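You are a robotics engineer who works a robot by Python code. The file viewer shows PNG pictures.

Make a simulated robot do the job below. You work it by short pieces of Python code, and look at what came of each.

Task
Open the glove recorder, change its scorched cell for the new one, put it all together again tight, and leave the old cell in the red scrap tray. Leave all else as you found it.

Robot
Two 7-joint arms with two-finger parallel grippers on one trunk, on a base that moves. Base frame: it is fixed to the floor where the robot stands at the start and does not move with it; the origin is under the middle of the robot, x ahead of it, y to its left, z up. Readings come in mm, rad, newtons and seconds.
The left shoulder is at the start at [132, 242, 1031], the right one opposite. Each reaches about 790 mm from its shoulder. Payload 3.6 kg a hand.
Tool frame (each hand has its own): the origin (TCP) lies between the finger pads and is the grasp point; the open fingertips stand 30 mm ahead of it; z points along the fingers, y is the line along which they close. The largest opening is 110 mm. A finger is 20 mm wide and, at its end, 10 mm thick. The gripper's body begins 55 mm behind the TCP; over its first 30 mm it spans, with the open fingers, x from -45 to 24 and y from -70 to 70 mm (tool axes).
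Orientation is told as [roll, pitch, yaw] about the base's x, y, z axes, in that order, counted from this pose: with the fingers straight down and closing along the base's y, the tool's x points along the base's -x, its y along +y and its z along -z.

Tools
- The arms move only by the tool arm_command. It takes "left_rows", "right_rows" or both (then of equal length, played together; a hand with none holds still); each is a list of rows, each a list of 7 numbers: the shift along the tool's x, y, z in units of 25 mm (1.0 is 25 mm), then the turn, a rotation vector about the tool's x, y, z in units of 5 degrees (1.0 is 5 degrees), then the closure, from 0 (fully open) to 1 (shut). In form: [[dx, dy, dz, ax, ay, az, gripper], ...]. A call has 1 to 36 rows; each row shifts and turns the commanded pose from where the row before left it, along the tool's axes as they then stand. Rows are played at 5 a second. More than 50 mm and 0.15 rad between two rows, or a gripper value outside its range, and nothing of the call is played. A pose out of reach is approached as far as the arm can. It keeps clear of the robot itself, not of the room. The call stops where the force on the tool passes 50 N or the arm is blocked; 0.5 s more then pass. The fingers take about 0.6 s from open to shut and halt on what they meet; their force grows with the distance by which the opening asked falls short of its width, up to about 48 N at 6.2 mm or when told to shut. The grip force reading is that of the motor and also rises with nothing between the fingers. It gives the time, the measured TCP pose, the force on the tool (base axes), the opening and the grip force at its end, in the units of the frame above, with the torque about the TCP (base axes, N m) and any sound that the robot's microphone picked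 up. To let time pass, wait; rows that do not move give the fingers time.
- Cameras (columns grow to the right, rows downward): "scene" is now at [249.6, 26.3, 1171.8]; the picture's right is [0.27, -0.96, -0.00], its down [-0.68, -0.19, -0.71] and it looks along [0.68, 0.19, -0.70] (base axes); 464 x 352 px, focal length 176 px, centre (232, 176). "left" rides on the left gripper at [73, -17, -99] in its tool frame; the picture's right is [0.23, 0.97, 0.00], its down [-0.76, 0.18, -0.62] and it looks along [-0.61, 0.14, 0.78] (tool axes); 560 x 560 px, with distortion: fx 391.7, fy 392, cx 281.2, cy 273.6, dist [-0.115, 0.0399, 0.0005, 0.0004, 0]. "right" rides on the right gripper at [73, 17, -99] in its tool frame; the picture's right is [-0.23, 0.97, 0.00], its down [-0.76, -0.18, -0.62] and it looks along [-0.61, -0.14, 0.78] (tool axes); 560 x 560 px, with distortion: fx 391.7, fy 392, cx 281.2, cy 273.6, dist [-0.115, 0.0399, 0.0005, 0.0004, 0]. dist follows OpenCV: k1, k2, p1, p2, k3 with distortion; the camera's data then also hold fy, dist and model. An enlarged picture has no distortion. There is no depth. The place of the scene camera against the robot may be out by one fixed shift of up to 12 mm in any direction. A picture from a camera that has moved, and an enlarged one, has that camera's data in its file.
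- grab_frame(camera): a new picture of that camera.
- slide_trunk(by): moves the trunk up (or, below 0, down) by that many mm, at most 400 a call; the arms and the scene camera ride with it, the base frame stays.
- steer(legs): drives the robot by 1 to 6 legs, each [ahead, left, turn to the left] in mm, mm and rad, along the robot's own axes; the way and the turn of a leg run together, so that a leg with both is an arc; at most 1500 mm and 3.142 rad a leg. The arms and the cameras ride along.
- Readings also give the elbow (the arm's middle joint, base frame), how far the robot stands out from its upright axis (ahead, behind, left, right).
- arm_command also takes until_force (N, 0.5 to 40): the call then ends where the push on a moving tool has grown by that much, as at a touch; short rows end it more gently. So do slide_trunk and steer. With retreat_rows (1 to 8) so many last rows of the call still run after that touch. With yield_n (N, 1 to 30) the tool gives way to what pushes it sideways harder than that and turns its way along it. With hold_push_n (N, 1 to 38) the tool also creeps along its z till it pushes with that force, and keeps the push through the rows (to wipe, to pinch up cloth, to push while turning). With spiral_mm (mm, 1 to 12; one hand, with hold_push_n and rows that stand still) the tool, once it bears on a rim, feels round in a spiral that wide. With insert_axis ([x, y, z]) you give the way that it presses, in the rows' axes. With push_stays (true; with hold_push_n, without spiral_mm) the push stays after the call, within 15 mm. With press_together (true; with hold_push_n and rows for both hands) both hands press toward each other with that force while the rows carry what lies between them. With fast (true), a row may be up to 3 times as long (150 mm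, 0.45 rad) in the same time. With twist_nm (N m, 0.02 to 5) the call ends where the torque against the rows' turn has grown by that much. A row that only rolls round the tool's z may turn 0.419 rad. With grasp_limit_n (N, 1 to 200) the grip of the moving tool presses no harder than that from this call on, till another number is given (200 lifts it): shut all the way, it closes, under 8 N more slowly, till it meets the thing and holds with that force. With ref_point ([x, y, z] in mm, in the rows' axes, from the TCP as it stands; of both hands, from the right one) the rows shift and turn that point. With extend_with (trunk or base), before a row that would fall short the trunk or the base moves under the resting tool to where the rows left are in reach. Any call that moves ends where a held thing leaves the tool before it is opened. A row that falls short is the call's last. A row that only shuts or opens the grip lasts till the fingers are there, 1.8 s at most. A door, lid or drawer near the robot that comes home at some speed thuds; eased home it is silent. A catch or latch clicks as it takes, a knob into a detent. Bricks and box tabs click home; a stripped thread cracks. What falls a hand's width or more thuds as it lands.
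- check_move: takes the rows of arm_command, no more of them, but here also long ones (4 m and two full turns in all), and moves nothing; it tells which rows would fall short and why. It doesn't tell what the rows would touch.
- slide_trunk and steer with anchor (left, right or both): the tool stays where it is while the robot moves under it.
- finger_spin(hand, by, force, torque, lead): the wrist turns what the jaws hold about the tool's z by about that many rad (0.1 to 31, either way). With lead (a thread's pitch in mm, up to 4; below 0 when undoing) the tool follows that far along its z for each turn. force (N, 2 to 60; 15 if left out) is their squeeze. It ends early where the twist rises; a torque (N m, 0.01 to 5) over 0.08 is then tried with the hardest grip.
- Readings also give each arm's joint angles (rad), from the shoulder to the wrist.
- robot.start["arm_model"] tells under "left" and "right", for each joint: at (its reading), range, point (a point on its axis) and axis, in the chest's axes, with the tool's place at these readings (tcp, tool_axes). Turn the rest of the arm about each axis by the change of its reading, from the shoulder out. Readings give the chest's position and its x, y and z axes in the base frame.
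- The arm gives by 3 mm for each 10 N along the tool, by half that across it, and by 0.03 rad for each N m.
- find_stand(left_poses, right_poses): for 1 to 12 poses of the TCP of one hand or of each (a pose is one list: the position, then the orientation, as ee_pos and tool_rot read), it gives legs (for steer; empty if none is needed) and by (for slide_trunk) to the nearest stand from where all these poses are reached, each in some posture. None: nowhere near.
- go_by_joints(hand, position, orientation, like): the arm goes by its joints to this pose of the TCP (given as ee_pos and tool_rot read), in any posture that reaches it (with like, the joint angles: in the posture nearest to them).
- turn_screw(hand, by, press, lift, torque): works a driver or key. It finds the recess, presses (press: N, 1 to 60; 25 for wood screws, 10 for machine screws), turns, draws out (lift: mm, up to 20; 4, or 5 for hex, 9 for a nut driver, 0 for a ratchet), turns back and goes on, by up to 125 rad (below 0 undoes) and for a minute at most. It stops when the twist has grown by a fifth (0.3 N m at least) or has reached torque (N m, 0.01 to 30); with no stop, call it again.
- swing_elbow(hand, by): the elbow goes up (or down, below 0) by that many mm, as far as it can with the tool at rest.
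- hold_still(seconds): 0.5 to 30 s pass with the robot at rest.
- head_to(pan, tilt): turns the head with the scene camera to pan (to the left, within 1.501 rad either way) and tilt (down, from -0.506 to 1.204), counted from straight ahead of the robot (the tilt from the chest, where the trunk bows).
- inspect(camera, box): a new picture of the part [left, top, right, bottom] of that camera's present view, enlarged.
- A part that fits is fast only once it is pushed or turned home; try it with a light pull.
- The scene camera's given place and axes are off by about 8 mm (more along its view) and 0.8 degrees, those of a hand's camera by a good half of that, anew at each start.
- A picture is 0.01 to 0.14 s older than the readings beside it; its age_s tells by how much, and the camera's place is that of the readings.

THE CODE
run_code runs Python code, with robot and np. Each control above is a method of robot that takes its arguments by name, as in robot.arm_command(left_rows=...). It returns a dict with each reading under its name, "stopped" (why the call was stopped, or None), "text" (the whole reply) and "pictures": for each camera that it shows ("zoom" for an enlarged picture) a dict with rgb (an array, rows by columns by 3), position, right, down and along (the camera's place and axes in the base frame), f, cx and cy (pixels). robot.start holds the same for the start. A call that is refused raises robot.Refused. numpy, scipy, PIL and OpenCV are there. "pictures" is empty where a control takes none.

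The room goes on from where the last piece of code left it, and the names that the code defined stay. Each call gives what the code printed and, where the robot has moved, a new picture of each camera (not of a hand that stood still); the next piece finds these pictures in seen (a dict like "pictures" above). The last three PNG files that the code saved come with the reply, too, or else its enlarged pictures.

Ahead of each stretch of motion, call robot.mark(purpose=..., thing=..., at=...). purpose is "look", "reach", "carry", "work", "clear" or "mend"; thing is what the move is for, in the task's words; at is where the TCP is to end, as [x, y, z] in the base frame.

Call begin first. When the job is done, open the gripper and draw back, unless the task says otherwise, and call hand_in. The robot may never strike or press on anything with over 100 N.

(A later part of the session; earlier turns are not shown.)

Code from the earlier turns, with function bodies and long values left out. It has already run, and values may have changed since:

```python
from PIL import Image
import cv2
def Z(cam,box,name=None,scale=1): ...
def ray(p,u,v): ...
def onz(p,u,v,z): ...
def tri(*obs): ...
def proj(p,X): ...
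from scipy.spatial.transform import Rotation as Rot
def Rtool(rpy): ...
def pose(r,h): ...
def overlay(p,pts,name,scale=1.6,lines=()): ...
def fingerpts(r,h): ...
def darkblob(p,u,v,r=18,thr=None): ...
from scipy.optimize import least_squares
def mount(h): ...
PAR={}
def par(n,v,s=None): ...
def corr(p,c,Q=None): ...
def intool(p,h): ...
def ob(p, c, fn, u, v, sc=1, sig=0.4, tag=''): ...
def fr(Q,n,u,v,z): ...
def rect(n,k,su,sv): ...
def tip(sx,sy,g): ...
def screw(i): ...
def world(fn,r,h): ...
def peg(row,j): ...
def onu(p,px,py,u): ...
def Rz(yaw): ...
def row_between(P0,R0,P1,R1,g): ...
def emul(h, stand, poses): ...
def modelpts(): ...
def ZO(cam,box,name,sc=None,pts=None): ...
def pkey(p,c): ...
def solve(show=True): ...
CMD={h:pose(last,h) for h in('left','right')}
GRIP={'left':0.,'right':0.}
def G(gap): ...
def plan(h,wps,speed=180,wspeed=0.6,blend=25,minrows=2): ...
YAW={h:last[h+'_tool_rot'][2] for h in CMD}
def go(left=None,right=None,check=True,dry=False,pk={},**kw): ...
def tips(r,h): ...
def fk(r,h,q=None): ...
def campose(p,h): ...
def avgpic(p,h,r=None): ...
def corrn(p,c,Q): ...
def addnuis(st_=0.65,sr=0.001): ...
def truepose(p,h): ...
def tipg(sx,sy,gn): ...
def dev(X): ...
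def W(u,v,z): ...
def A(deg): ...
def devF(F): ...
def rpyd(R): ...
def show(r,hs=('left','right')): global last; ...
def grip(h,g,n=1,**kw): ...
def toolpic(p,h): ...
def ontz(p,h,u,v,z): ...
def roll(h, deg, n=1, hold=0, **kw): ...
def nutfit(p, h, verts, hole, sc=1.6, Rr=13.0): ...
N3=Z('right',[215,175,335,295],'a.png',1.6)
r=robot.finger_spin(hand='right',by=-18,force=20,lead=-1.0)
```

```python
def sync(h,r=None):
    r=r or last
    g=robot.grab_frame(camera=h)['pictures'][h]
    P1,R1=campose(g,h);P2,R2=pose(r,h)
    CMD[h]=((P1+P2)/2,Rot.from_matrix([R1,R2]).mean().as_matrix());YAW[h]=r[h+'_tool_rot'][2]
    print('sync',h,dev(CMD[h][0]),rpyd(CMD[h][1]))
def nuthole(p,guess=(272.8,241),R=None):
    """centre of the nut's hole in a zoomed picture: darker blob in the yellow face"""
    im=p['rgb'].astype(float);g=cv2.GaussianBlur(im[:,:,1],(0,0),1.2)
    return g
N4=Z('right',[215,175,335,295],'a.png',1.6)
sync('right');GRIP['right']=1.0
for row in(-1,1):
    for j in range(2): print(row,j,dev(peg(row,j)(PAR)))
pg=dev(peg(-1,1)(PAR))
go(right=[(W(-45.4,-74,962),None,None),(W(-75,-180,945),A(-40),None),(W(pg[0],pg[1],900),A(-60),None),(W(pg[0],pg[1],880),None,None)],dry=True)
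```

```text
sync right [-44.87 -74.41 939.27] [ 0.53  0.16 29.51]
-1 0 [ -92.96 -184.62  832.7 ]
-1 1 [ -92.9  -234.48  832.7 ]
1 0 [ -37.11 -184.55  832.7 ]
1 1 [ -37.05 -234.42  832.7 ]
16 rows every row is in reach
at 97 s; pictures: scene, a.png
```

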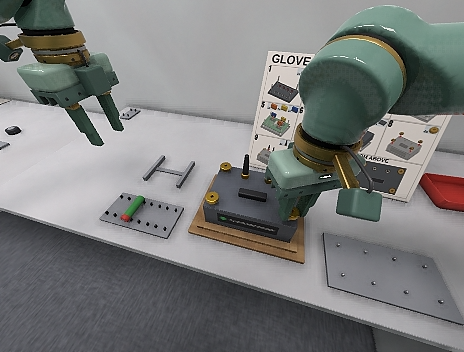

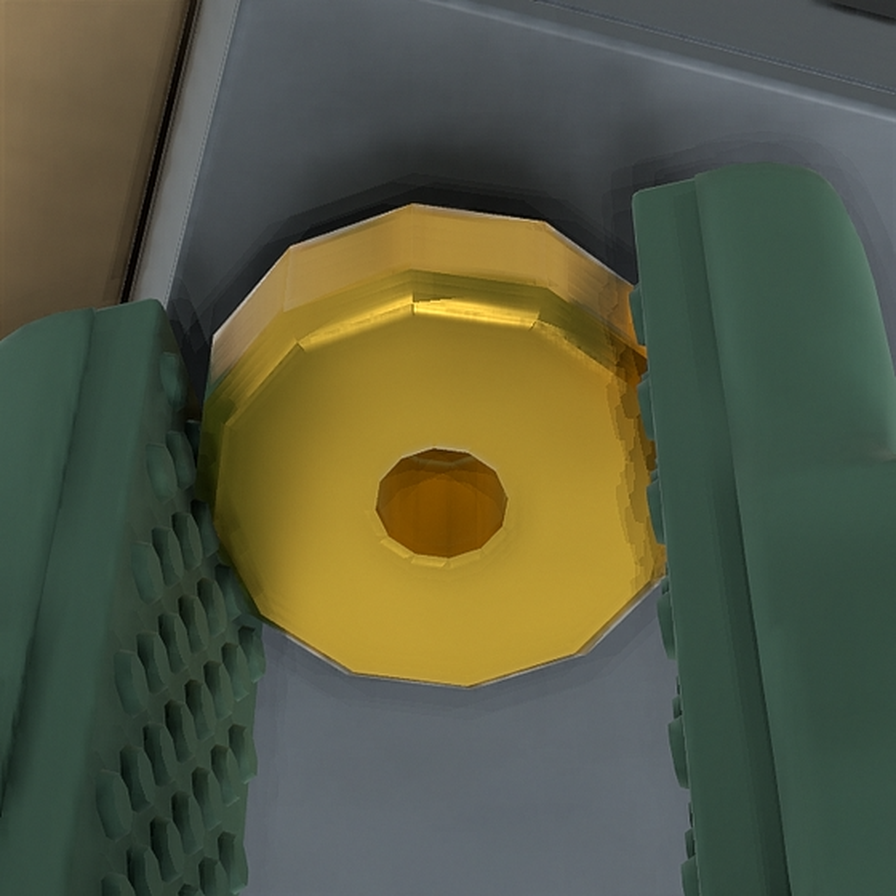

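```python
robot.mark(purpose='carry',thing='front right nut to the peg plate',at=list(W(pg[0],pg[1],861.5)))
c=dev(CMD['right'][0])
r=go(right=[(W(c[0],c[1],965),None,None),(W(-75,-180,945),A(-40),None),(W(pg[0],pg[1],905),A(-60),None),(W(pg[0],pg[1],880),None,None)],pk=dict(blend=15))
R7=ZO('right',[60,20,500,400],'a.png')
print(dev(campose(R7,'right')[0]),rpyd(campose(R7,'right')[1]))
```

```text
t 100.9 stopped: None
right dev [ -94.1 -234.9  878.2] rot [  0.06   0.11 -59.85] F [ 0.1 -0.3 -0.5] T [0.   0.   0.02] gap 22.8 gf 28.3 q [ 2.26  0.92 -1.82  2.41 -1.91  1.74 -1.19]
 err right [-1.2 -0.4 -1.8]
[ -93.57 -234.96  879.15] [ -0.07  -0.02 -59.82]
at 101 s; pictures: scene, right, a.png
```

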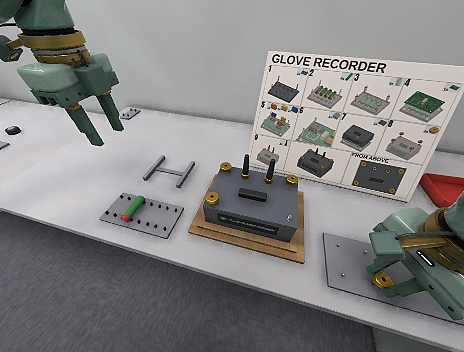

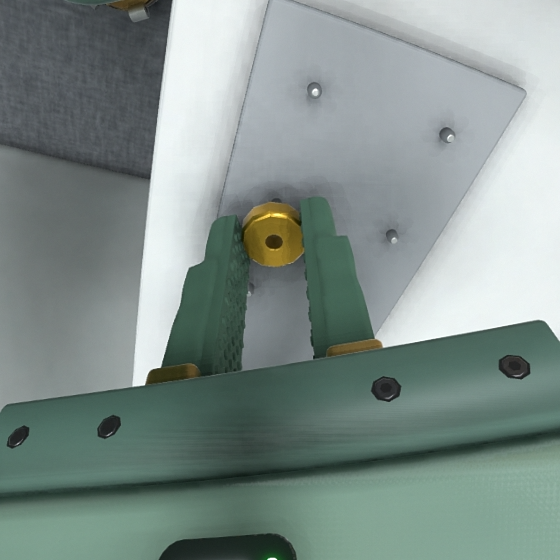

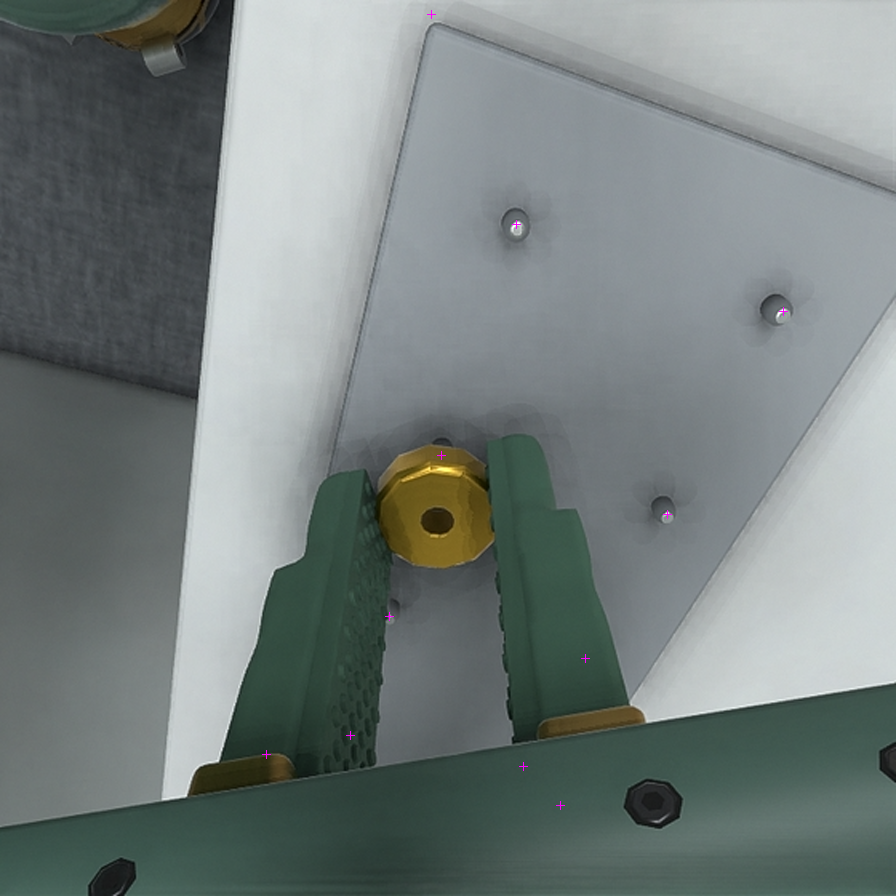

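```python
def pnp(h,obs,r=None,sc=1.6,sig=0.3,st_=0.7,sr=0.0012):
    """obs: (pic,X,u,v). returns true TCP pose"""
    p0=avgpic(obs[0][0],h,r);P0,R0=campose(p0,h)
    def res(x):
        P=P0+x[:3];R=Rot.from_rotvec(x[3:]).as_matrix()@R0;o=[]
        for p,X,u,v in obs:
            o+=list((proj(toolpic(p,h),R.T@(X-P))-np.array([u,v])/sc)/(sig*p['f']/391.7))
        return np.r_[o,x[:3]/st_,x[3:]/sr]
    s=least_squares(res,np.zeros(6));x=s.x
    P=P0+x[:3];R=Rot.from_rotvec(x[3:]).as_matrix()@R0
    print('pnp',dev(P),rpyd(R),'cmd',dev(CMD[h][0]),'res',s.fun[:-6].round(1))
    return P,R
P,R=pnp('right',[(R7,peg(-1,0)(PAR),516,229.5),(R7,peg(1,0)(PAR),783,316),(R7,peg(1,1)(PAR),667.5,518)])
print('peg in tool',R.T@(peg(-1,1)(PAR)-P))
S9=ZO('scene',[345,250,423,310],'a.png')
S10=ZO('scene',[255,185,333,245],'b.png')
N5=Z('right',[215,175,335,295],'c.png',1.6)
```

```text
pnp [ -93.83 -234.27  878.45] [ -0.01   0.05 -59.85] cmd [ -92.9  -234.48  880.  ] res [ 0.5  0.   0.  -0.5 -0.6  0.4]
peg in tool [-0.69  0.71 45.75]
at 101 s; pictures: a.png, b.png, c.png
```

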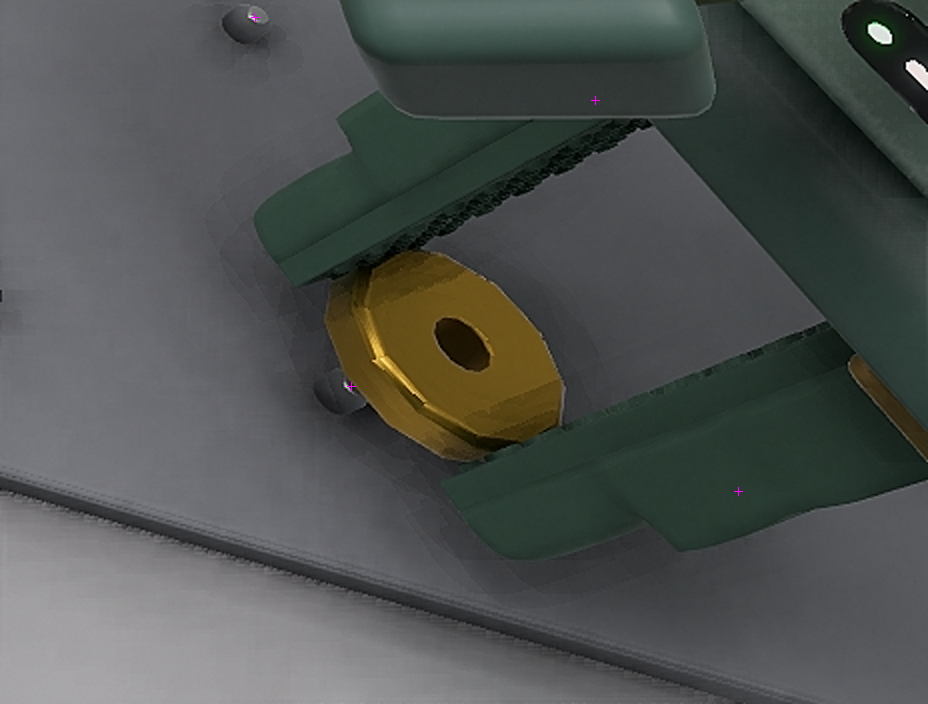

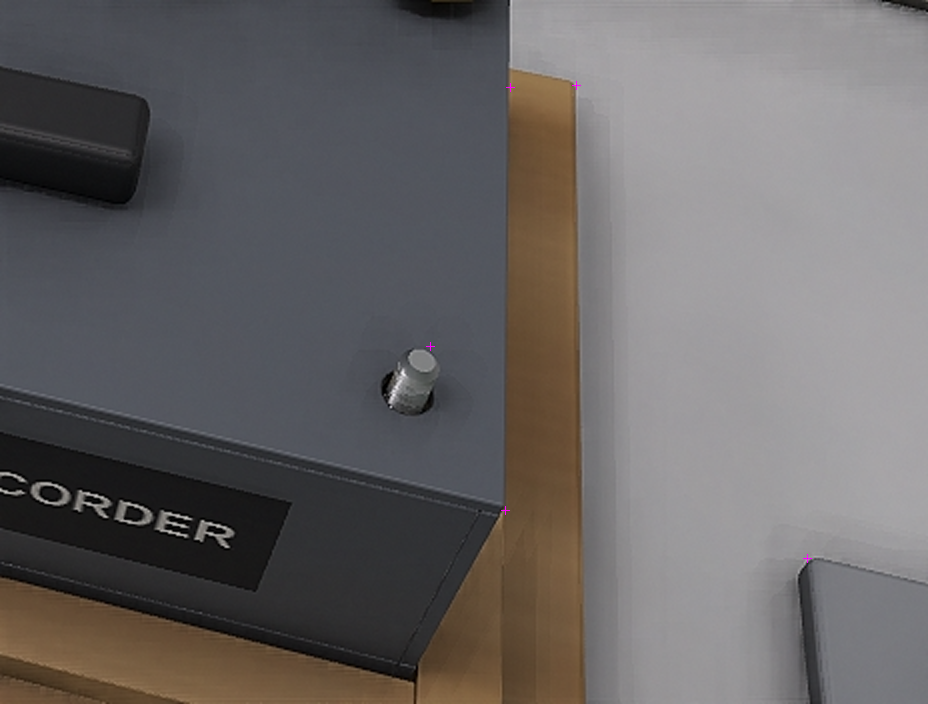

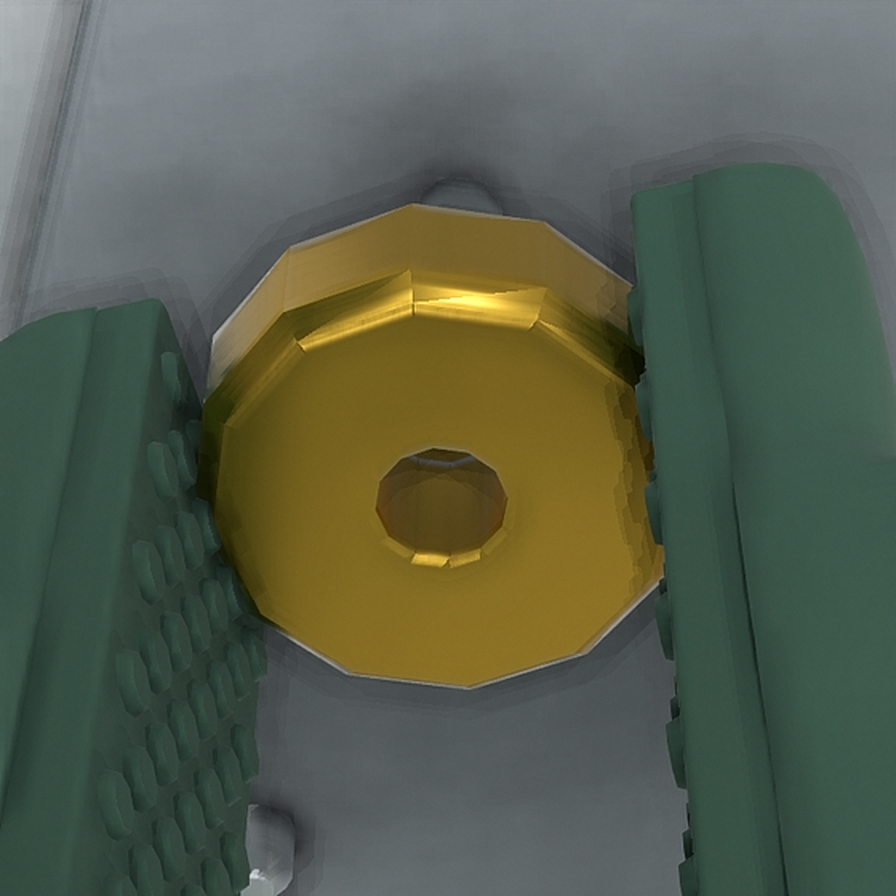

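```python
print([ontz(N5,'right',442/1.6,503/1.6,z) for z in(20,21,22)])
CMD['right']=(P,R)
r=go(right=[(W(pg[0],pg[1],871),None,None),(W(pg[0],pg[1],859),None,None)],pk=dict(speed=20,blend=2),until_force=3)
```

```text
[array([ 0.37,  0.29, 20.  ]), array([-0.28,  0.12, 21.  ]), array([-0.93, -0.05, 22.  ])]
t 102.7 stopped: stopped in row 6 (right hand): the force on the tool changed by as much as was asked; the commanded pose now lies on the row's line, as far along as the tool got
right dev [ -92.5 -234.8  863.4] rot [ -0.06   0.   -59.73] F [-0.  -0.2 -0.9] T [0.02 0.05 0.02] gap 22.8 gf 28.2 q [ 2.22  0.92 -1.84  2.41 -1.96  1.71 -1.17]
stopped in row 6 (right hand): the force on the tool changed by as much as was asked; the commanded pose now lies on the row's line, as far along as the tool got
{'stopped in row 6 (right hand)': "the force on the tool changed by as much as was asked; the commanded pose now lies on the row's line, as far along as the tool got"}
 err right [ 0.4 -0.3  4.4]
at 103 s; pictures: scene, right
```

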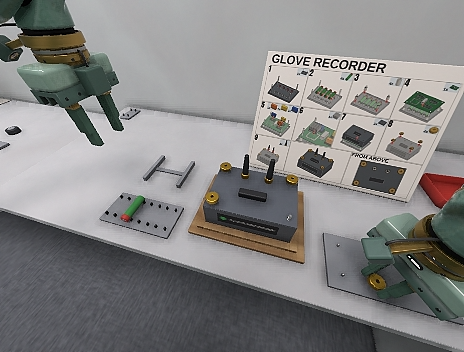

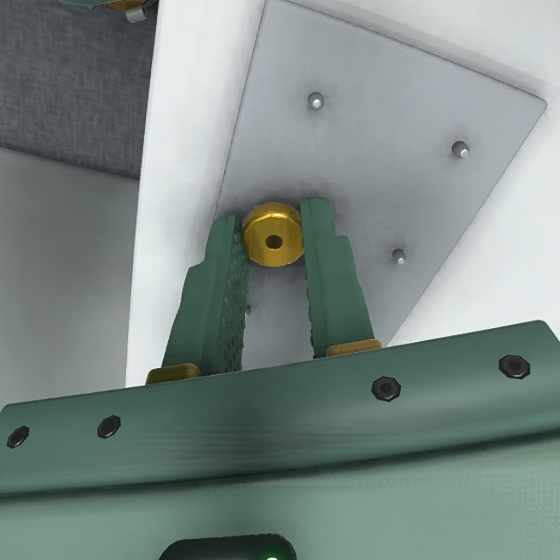

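```python
def findpeg(h,X,half=22):
    """zoom on a peg and return (pic,X,u,v) of its bright tip"""
    p=corr(avgpic(robot.grab_frame(camera=h)['pictures'][h],h),h);u,v=proj(p,X)
    u0,v0=int(np.clip(u-47,0,466)),int(np.clip(v-47,0,466))
    z=Z(h,[u0,v0,u0+94,v0+94]);return z
def sheet(pics,name,cols=3,size=460,marks=None):
    ims=[]
    for i,p in enumerate(pics):
        im=np.ascontiguousarray(p['rgb']).copy()
        ims.append(im)
    while len(ims)%cols: ims.append(np.zeros_like(ims[0]))
    Image.fromarray(np.vstack([np.hstack(ims[i:i+cols]) for i in range(0,len(ims),cols)])).save(name)
def brightblob(p,X,h,r=30):
    u,v=proj(corr(avgpic(p,h),h),X);g=cv2.GaussianBlur(p['rgb'].astype(float).mean(2),(0,0),1)
    x0,y0=max(0,int(u-r)),max(0,int(v-r));w=g[y0:int(v+r),x0:int(u+r)]
    return w,(x0,y0)
PZ=[findpeg('right',peg(r_,j)(PAR)) for r_,j in((-1,0),(1,0),(1,1))]
sheet(PZ,'a.png')
print([proj(corr(avgpic(p,'right'),'right'),peg(r_,j)(PAR)).round(1) for p,(r_,j) in zip(PZ,((-1,0),(1,0),(1,1)))])
S9=ZO('scene',[345,250,423,310],'b.png')
print(dev(campose(PZ[0],'right')[0]))
```

```text
[array([278.9, 291.6]), array([274.6, 289.1]), array([279.7, 284.9])]
[ -93.83 -234.31  862.24]
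at 103 s; pictures: a.png, b.png
```

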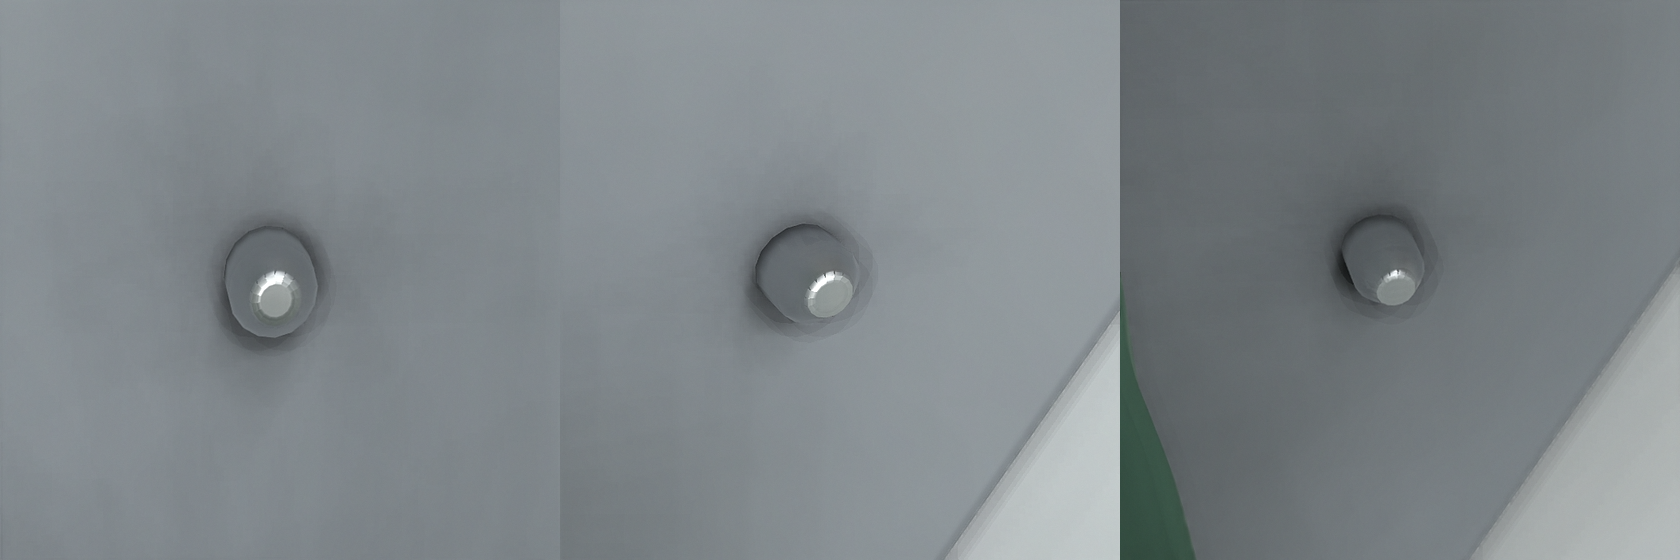

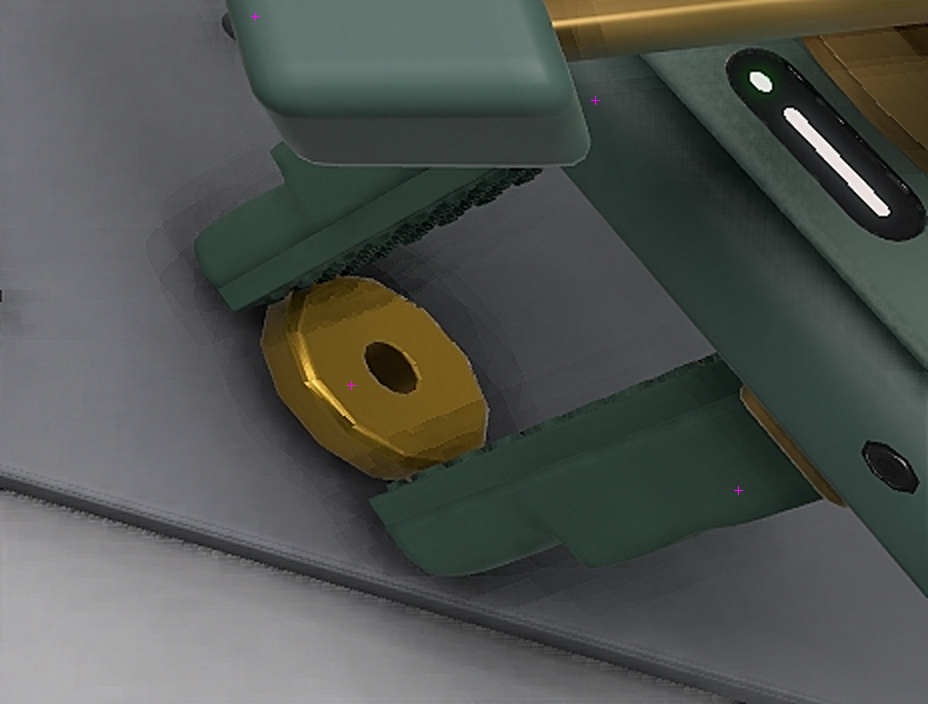

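```python
P,R=pnp('right',[(PZ[0],peg(-1,0)(PAR),275,300),(PZ[1],peg(1,0)(PAR),831-560,294),(PZ[2],peg(1,1)(PAR),1395-1120,290)],sc=1,sig=0.2)
CMD['right']=(P,R);c=dev(P)
r=go(right=[(W(pg[0],pg[1],c[2]-3),None,None)],pk=dict(speed=6,blend=0.3),until_force=4)
```

```text
pnp [ -93.09 -234.15  862.68] [ -0.01   0.   -59.76] cmd [ -92.9  -234.48  859.  ] res [-0.2 -0.9 -0.7  1.1  1.1 -0.2]
t 103.9 stopped: stopped in row 3 (right hand): the force on the tool changed by as much as was asked; the commanded pose now lies on the row's line, as far along as the tool got
right dev [ -92.3 -235.   863.2] rot [ -0.06   0.   -59.73] F [ 0.3 -0.1  2.4] T [ 0.02  0.01 -0.01] gap 22.8 gf 27.8 q [ 2.22  0.92 -1.84  2.41 -1.96  1.71 -1.17]
stopped in row 3 (right hand): the force on the tool changed by as much as was asked; the commanded pose now lies on the row's line, as far along as the tool got
{'stopped in row 3 (right hand)': "the force on the tool changed by as much as was asked; the commanded pose now lies on the row's line, as far along as the tool got"}
 err right [ 0.6 -0.5  3.5]
at 104 s; pictures: scene
```

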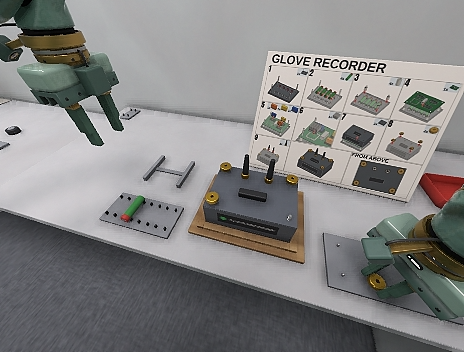

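```python
NUTPEG={'FR':dict(pos=(pg[0],pg[1],862.6),yaw=-60)}
CMD['right']=(W(pg[0],pg[1],862.2),R)
def nutpos(n): return dev(rect('D','nut',{'F':-1,'B':1}[n[0]],{'L':1,'R':-1}[n[1]])(PAR))
robot.mark(purpose='clear',thing='front right nut',at=list(W(pg[0],pg[1],900)))
r=grip('right',G(38))
n=nutpos('FL');print(n)
robot.mark(purpose='reach',thing='front left nut of the glove recorder',at=list(W(n[0],n[1],929.5)))
r=go(right=[(W(pg[0],pg[1],900),None,None),(W(-80,-160,965),A(-80),None),(W(n[0],n[1],968),A(-135),None),(W(n[0],n[1],929.5),A(-140),None)],pk=dict(blend=15))
N6=Z('right',[215,175,335,295],'a.png',1.6)
print(dev(campose(N6,'right')[0]),rpyd(campose(N6,'right')[1]))
```

```text
t 104.5 stopped: None
right dev [ -92.3 -235.3  863.2] rot [ -0.06   0.   -59.73] F [ 0.2 -0.  -0.2] T [ 0.   -0.04 -0.03] gap 38.2 gf 0.1 q [ 2.22  0.92 -1.84  2.41 -1.96  1.71 -1.17]
left_mean force: [0.08, 0.0, 0.21] | right_mean force: [-0.3, -0.02, 0.45]
{'left_mean force': [0.08, 0.0, 0.21], 'right_mean force': [-0.3, -0.02, 0.45]}
[-45.94  73.94 909.27]
t 107.8 stopped: None
right dev [-44.9  73.8 928.3] rot [   0.4     0.06 -140.17] F [ 0.7 -0.4  0.3] T [ 0.01 -0.    0.02] gap 38.2 gf 0.1 q [ 2.21 -0.13 -1.61  1.47 -1.84  1.85  0.31]
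 err right [ 1.  -0.2 -1.2]
[-42.98  73.7  929.11] [   0.51   -0.13 -140.19]
at 108 s; pictures: scene, right, a.png
```

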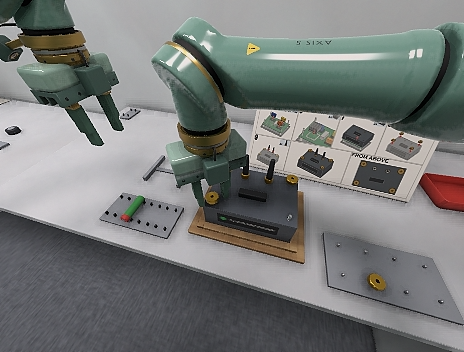

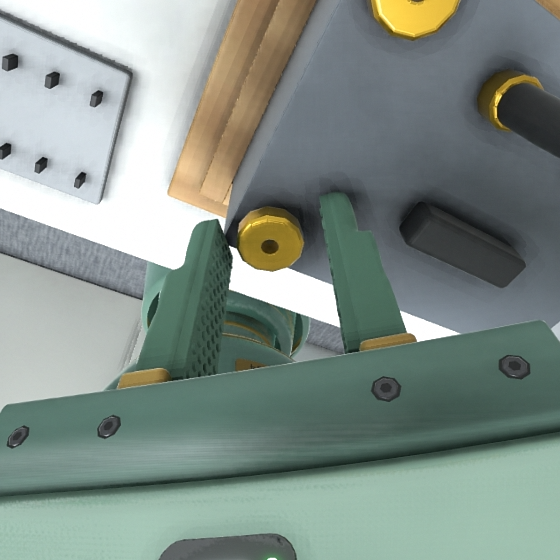

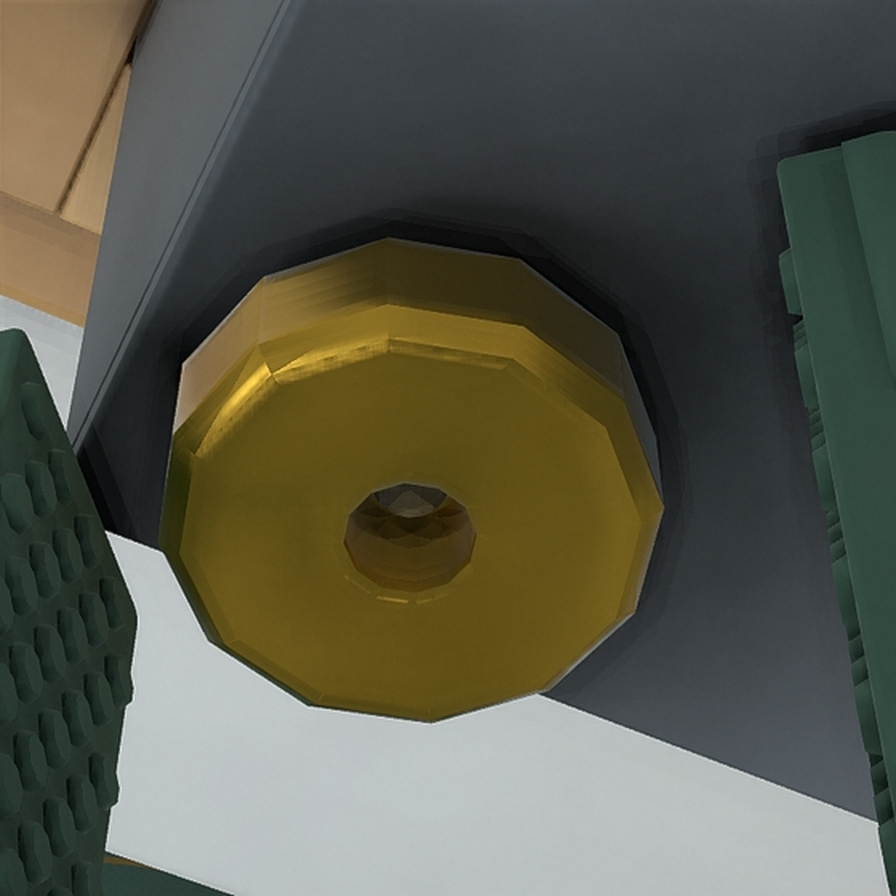

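```python
print([ontz(N6,'right',410/1.6,538/1.6,z) for z in(19,20,21)])
nutfit(N6,'right',[(388,303),(259,345),(520,324),(430,722),(310,705),(544,693),(636,613),(662,509),(161,548),(209,640)],(410,538))
nutfit(N3,'right',[(410,252),(283,290),(541,269),(465,675),(345,660),(578,640),(666,560),(690,452),(188,490),(240,598)],(438,487))
R8=ZO('right',[0,0,300,300],'a.png')
S9=ZO('scene',[175,165,253,225],'b.png')
```

```text
[array([-0.64, -1.62, 19.  ]), array([-1.3, -1.8, 20. ]), array([-1.97, -1.99, 21.  ])]
centre in tool [-2.57 -2.16 21.9 ] radii [13.43 13.23 13.42 12.65 12.71 12.77 12.97 13.01 12.96 12.86] angles [ 9.97 10.41  8.19  9.71  9.78 10.21  7.94  8.06  8.96 10.64]
centre in tool [-0.71 -0.21 23.2 ] radii [13.27 13.41 13.3  12.74 12.71 12.72 12.98 13.   12.91 12.95] angles [ 8.34  9.72  6.44  7.67  7.51  8.03  6.85  6.47 10.98  8.41]
at 108 s; pictures: a.png, b.png
```

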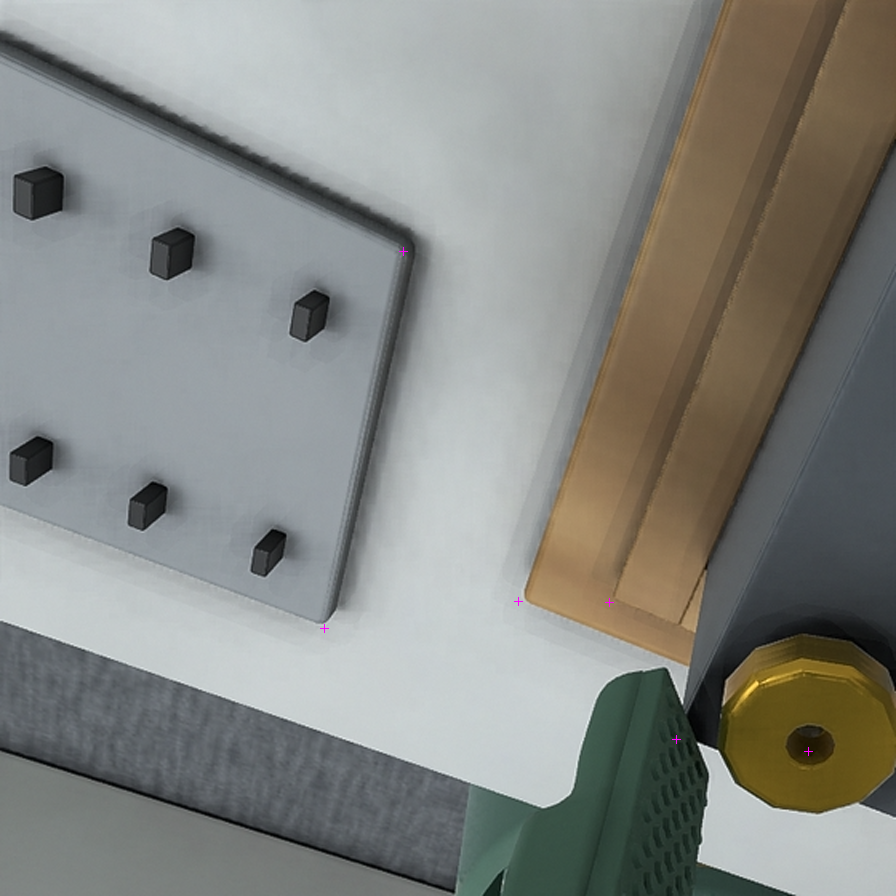

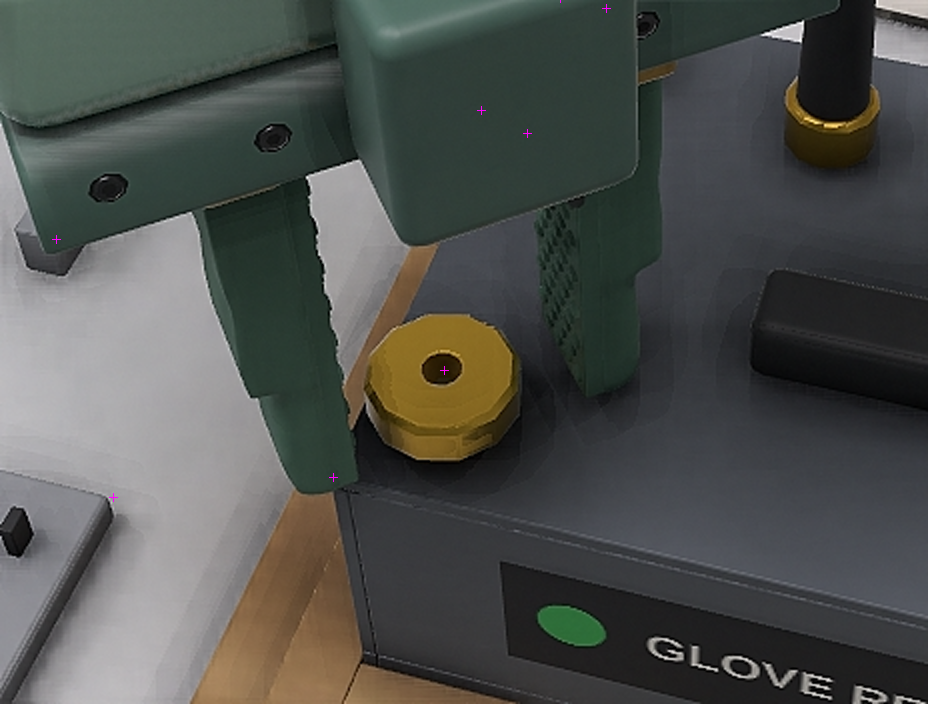

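```python
def shift(h,d,g=None,n=1,**kw):
    """shift in tool axes (mm)"""
    g=GRIP[h] if g is None else g
    r=robot.arm_command(**{h+'_rows':[[d[0]/25/n,d[1]/25/n,d[2]/25/n,0,0,0,g]]*n},**kw)
    CMD[h]=(CMD[h][0]+CMD[h][1]@np.array(d,float),CMD[h][1]);GRIP[h]=g;show(r,[h]);return r
r=shift('right',[-1.5,-1.9,-0.6],G(33))
robot.mark(purpose='work',thing='front left nut of the glove recorder',at=list(W(n[0],n[1],940)))
r=robot.finger_spin(hand='right',by=-25,force=20,torque=0.3,lead=-1.0);show(r,['right'])
N7=Z('right',[215,175,335,295],'a.png',1.6)
```

```text
t 108.5 stopped: None
right dev [-47.5  74.1 930.9] rot [  -0.17    0.17 -140.23] F [ 0.3 -1.1 -0.1] T [ 0.01  0.02 -0.04] gap 33.0 gf 0.1 q [ 2.21 -0.13 -1.6   1.48 -1.84  1.84  0.32]
t 179.4 stopped: None
right dev [-46.6  74.5 934.2] rot [ 0.34  0.11 29.25] F [ 0.5  0.  -0.5] T [0.01 0.01 0.01] gap 39.2 gf 0.0 q [ 2.36 -0.14 -1.75  1.48 -1.58  1.66 -2.63]
left_mean force: [0.09, 0.02, 0.21] | right_mean force: [0.2, -0.34, -0.47] | fingers rolled: -18.675 | strokes: 7
{'left_mean force': [0.09, 0.02, 0.21], 'right_mean force': [0.2, -0.34, -0.47], 'fingers rolled': -18.675, 'strokes': 7}
at 179 s; pictures: scene, right, a.png
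```

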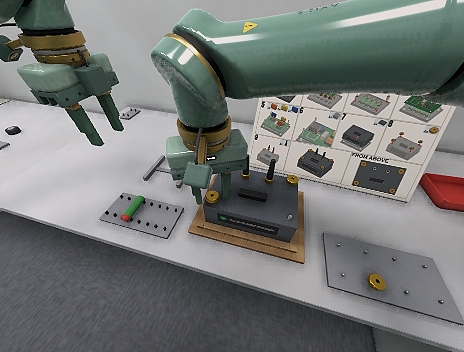

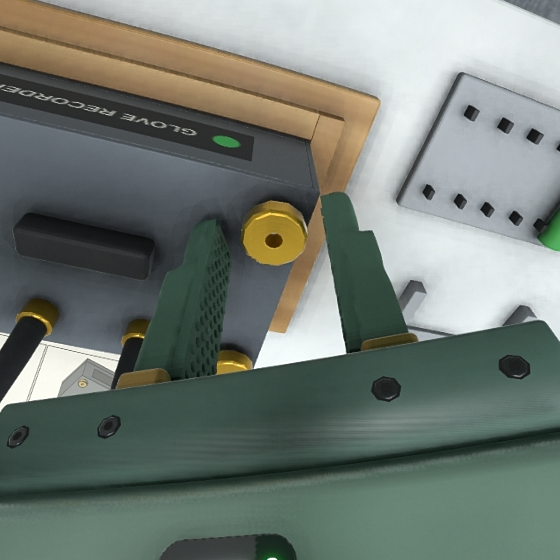

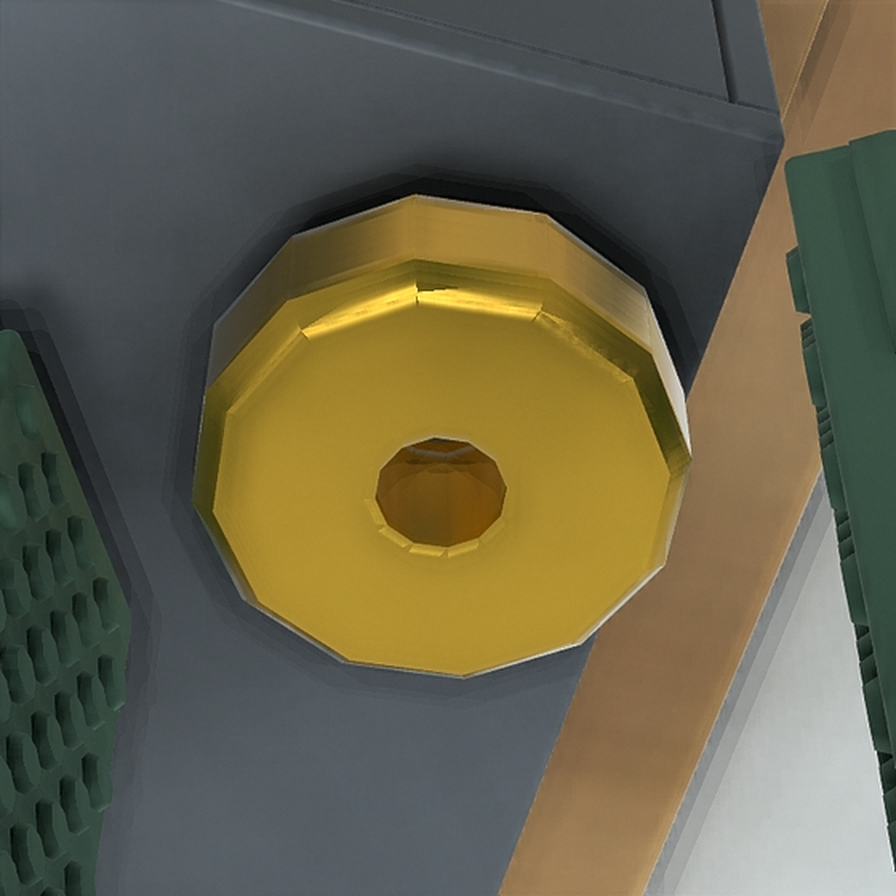

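```python
r=robot.finger_spin(hand='right',by=-12,force=20,lead=-1.0);show(r,['right'])
N8=Z('right',[215,175,335,295],'a.png',1.6)
sync('right');GRIP['right']=1.0
```

```text
t 195.6 stopped: it has come off its thread and is still held
right dev [-46.1  75.8 940.7] rot [ 0.29  0.29 29.31] F [-0.1  0.1 -0.4] T [-0.   -0.02 -0.01] gap 24.8 gf 17.7 q [ 2.37 -0.14 -1.74  1.46 -1.57  1.68 -2.64]
fingers rolled: -3.142 | strokes: 2 | stopped: it has come off its thread and is still held
{'fingers rolled': -3.142, 'strokes': 2}
sync right [-46.02  74.95 940.4 ] [ 0.34  0.26 29.31]
at 196 s; pictures: scene, right, a.png
```

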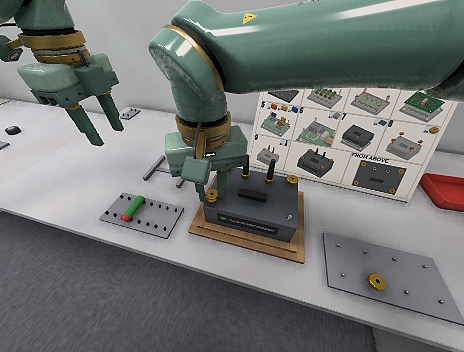

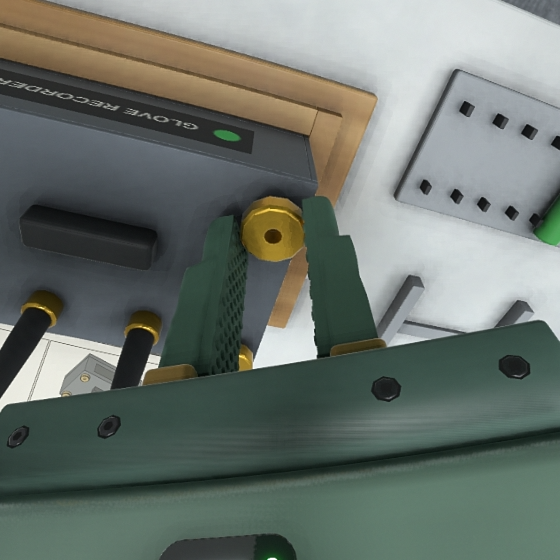

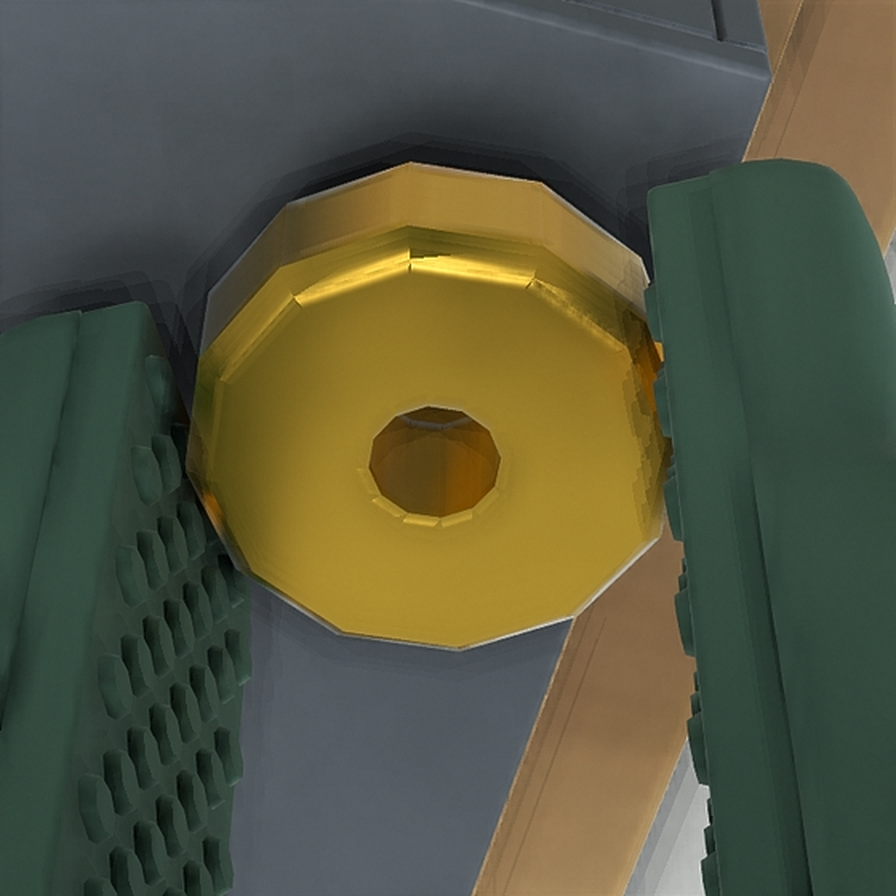

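```python
nutfit(N8,'right',[(410,227),(278,266),(540,245),(459,650),(339,634),(573,617)],(435,461))
nutfit(N4,'right',[(411,270),(284,309),(546,288),(468,688),(352,673),(583,654)],(442,503))
nutfit(N7,'right',[(416,260),(287,298),(546,277),(464,678),(346,662),(580,645)],(441,492))
nutfit(N3,'right',[(410,252),(283,290),(541,269),(465,675),(345,660),(578,640)],(438,487))
pg=dev(peg(-1,0)(PAR))
robot.mark(purpose='carry',thing='front left nut to the peg plate',at=list(W(pg[0],pg[1],863)))
c=dev(CMD['right'][0])
r=go(right=[(W(c[0],c[1],972),None,None),(W(-80,-140,965),A(-40),None),(W(pg[0],pg[1],915),A(-60),None),(W(pg[0],pg[1],882),None,None)],pk=dict(blend=15))
PZ=[findpeg('right',peg(r_,j)(PAR)) for r_,j in((1,0),(1,1))]
sheet(PZ,'a.png',2)
print([proj(corr(avgpic(p,'right'),'right'),peg(r_,j)(PAR)).round(1) for p,(r_,j) in zip(PZ,((1,0),(1,1)))])
S9=ZO('scene',[315,240,393,300],'b.png')
N9=Z('right',[215,175,335,295],'c.png',1.6)
```

```text
centre in tool [ 0.1  -0.17 24.4 ] radii [13.17 13.36 13.21 12.73 12.73 12.79] angles [8.94 8.95 7.17 8.42 8.36 8.75]
centre in tool [-1.78 -0.27 23.3 ] radii [13.29 13.47 13.27 12.65 12.56 12.74] angles [7.64 8.85 6.8  7.79 7.05 7.57]
centre in tool [-1.5  -0.26 23.9 ] radii [13.2  13.36 13.29 12.69 12.66 12.79] angles [8.87 9.48 7.06 8.55 8.25 8.23]
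centre in tool [-0.55 -0.17 22.95] radii [13.24 13.39 13.27 12.72 12.68 12.69] angles [8.34 9.72 6.44 7.67 7.51 8.03]
t 199.2 stopped: None
right dev [ -90.7 -185.7  883.6] rot [ -0.06   0.06 -60.25] F [-0.8 -0.8 -0.2] T [-0.02 -0.02  0.  ] gap 24.7 gf 28.1 q [ 2.37  0.71 -1.91  2.35 -1.78  1.57 -1.  ]
 err right [ 2.2 -1.1  1.6]
[array([279.1, 284.2]), array([281.4, 280.2])]
at 199 s; pictures: scene, right, a.png, b.png, c.png
```

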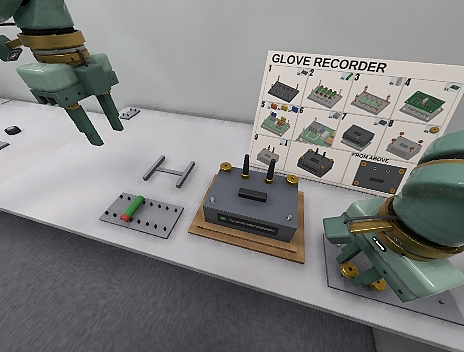

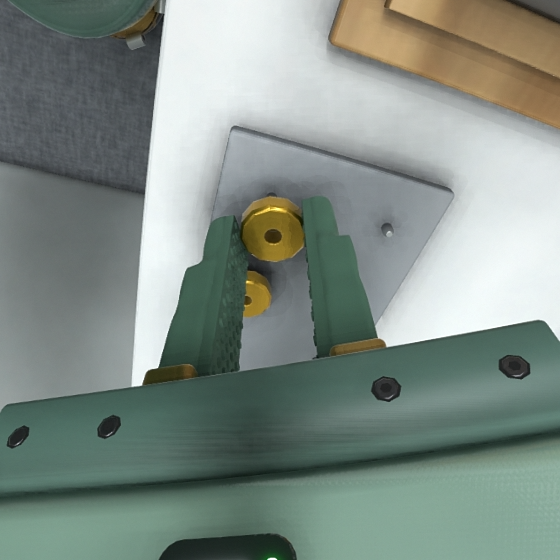

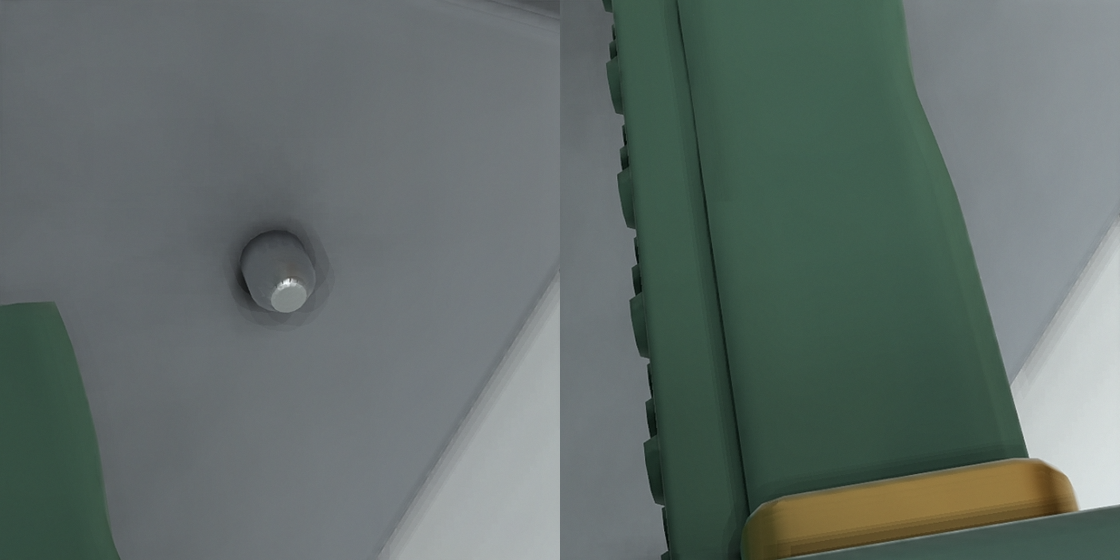

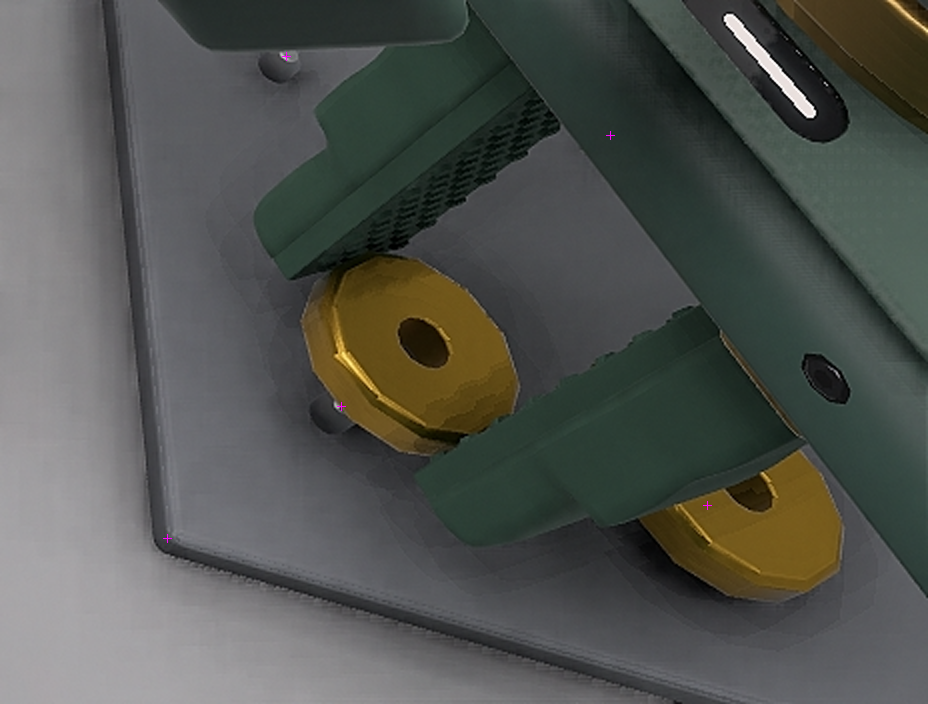

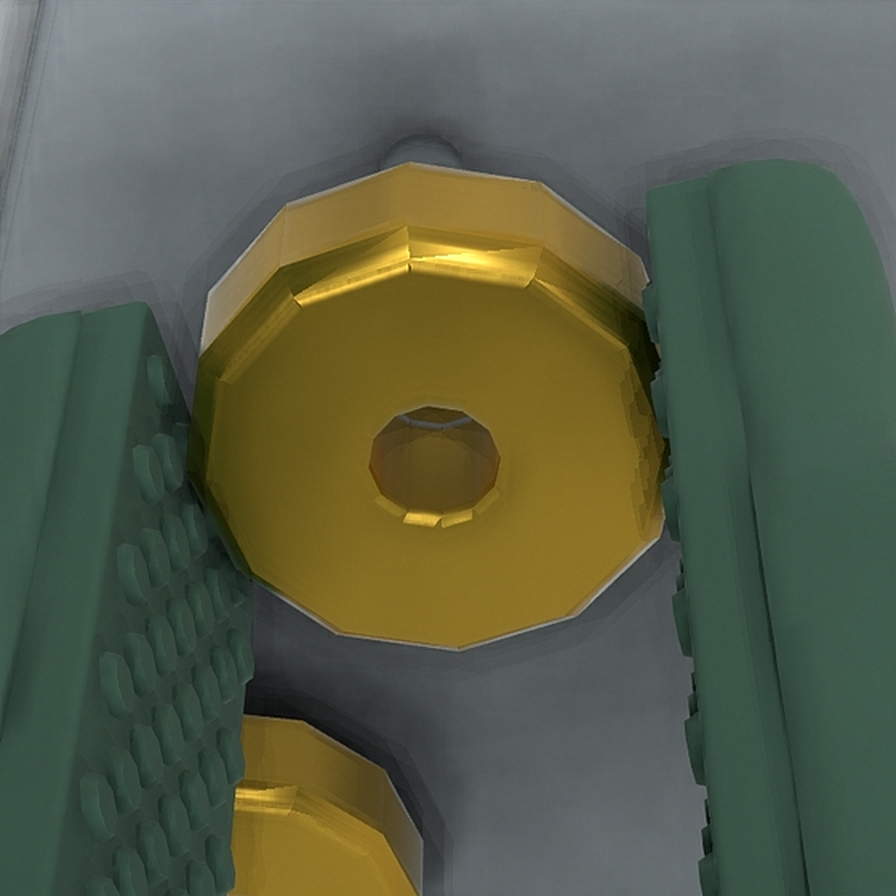

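```python
Xb=peg(-1,0)(PAR)+CMD['right'][1]@np.array([2.9,-0.66,0]);Xb[2]=PAR['pltz']
P,R=pnp('right',[(PZ[0],peg(1,0)(PAR),288,298),(N9,Xb,422/1.6,135/1.6)],sc=1,sig=0.25)
print('peg in tool',R.T@(peg(-1,0)(PAR)-P))
CMD['right']=(P,R)
off=R@np.array([0.8,0.05,0]);T=W(pg[0],pg[1],0)-off*[1,1,0]
def at(T,z): return np.array([T[0],T[1],z])
r=go(right=[(at(T,873),None,None),(at(T,860),None,None)],pk=dict(speed=20,blend=2),until_force=4)
```

```text
pnp [ -93.12 -183.67  883.8 ] [ -0.     0.02 -60.18] cmd [ -92.96 -184.62  882.  ] res [ 1.9  0.1 -2.2 -0.3]
peg in tool [-0.91 -0.33 51.1 ]
t 201.2 stopped: stopped in row 7 (right hand): the force on the tool changed by as much as was asked; the commanded pose now lies on the row's line, as far along as the tool got
right dev [ -91.  -187.   864.5] rot [ -0.06   0.17 -60.19] F [-1.1  0.5 -0.5] T [0.05 0.07 0.01] gap 24.7 gf 27.8 q [ 2.33  0.7  -1.93  2.36 -1.83  1.54 -0.98]
stopped in row 7 (right hand): the force on the tool changed by as much as was asked; the commanded pose now lies on the row's line, as far along as the tool got
{'stopped in row 7 (right hand)': "the force on the tool changed by as much as was asked; the commanded pose now lies on the row's line, as far along as the tool got"}
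 err right [ 1.6 -1.7  4.5]
at 201 s; pictures: scene, right
```

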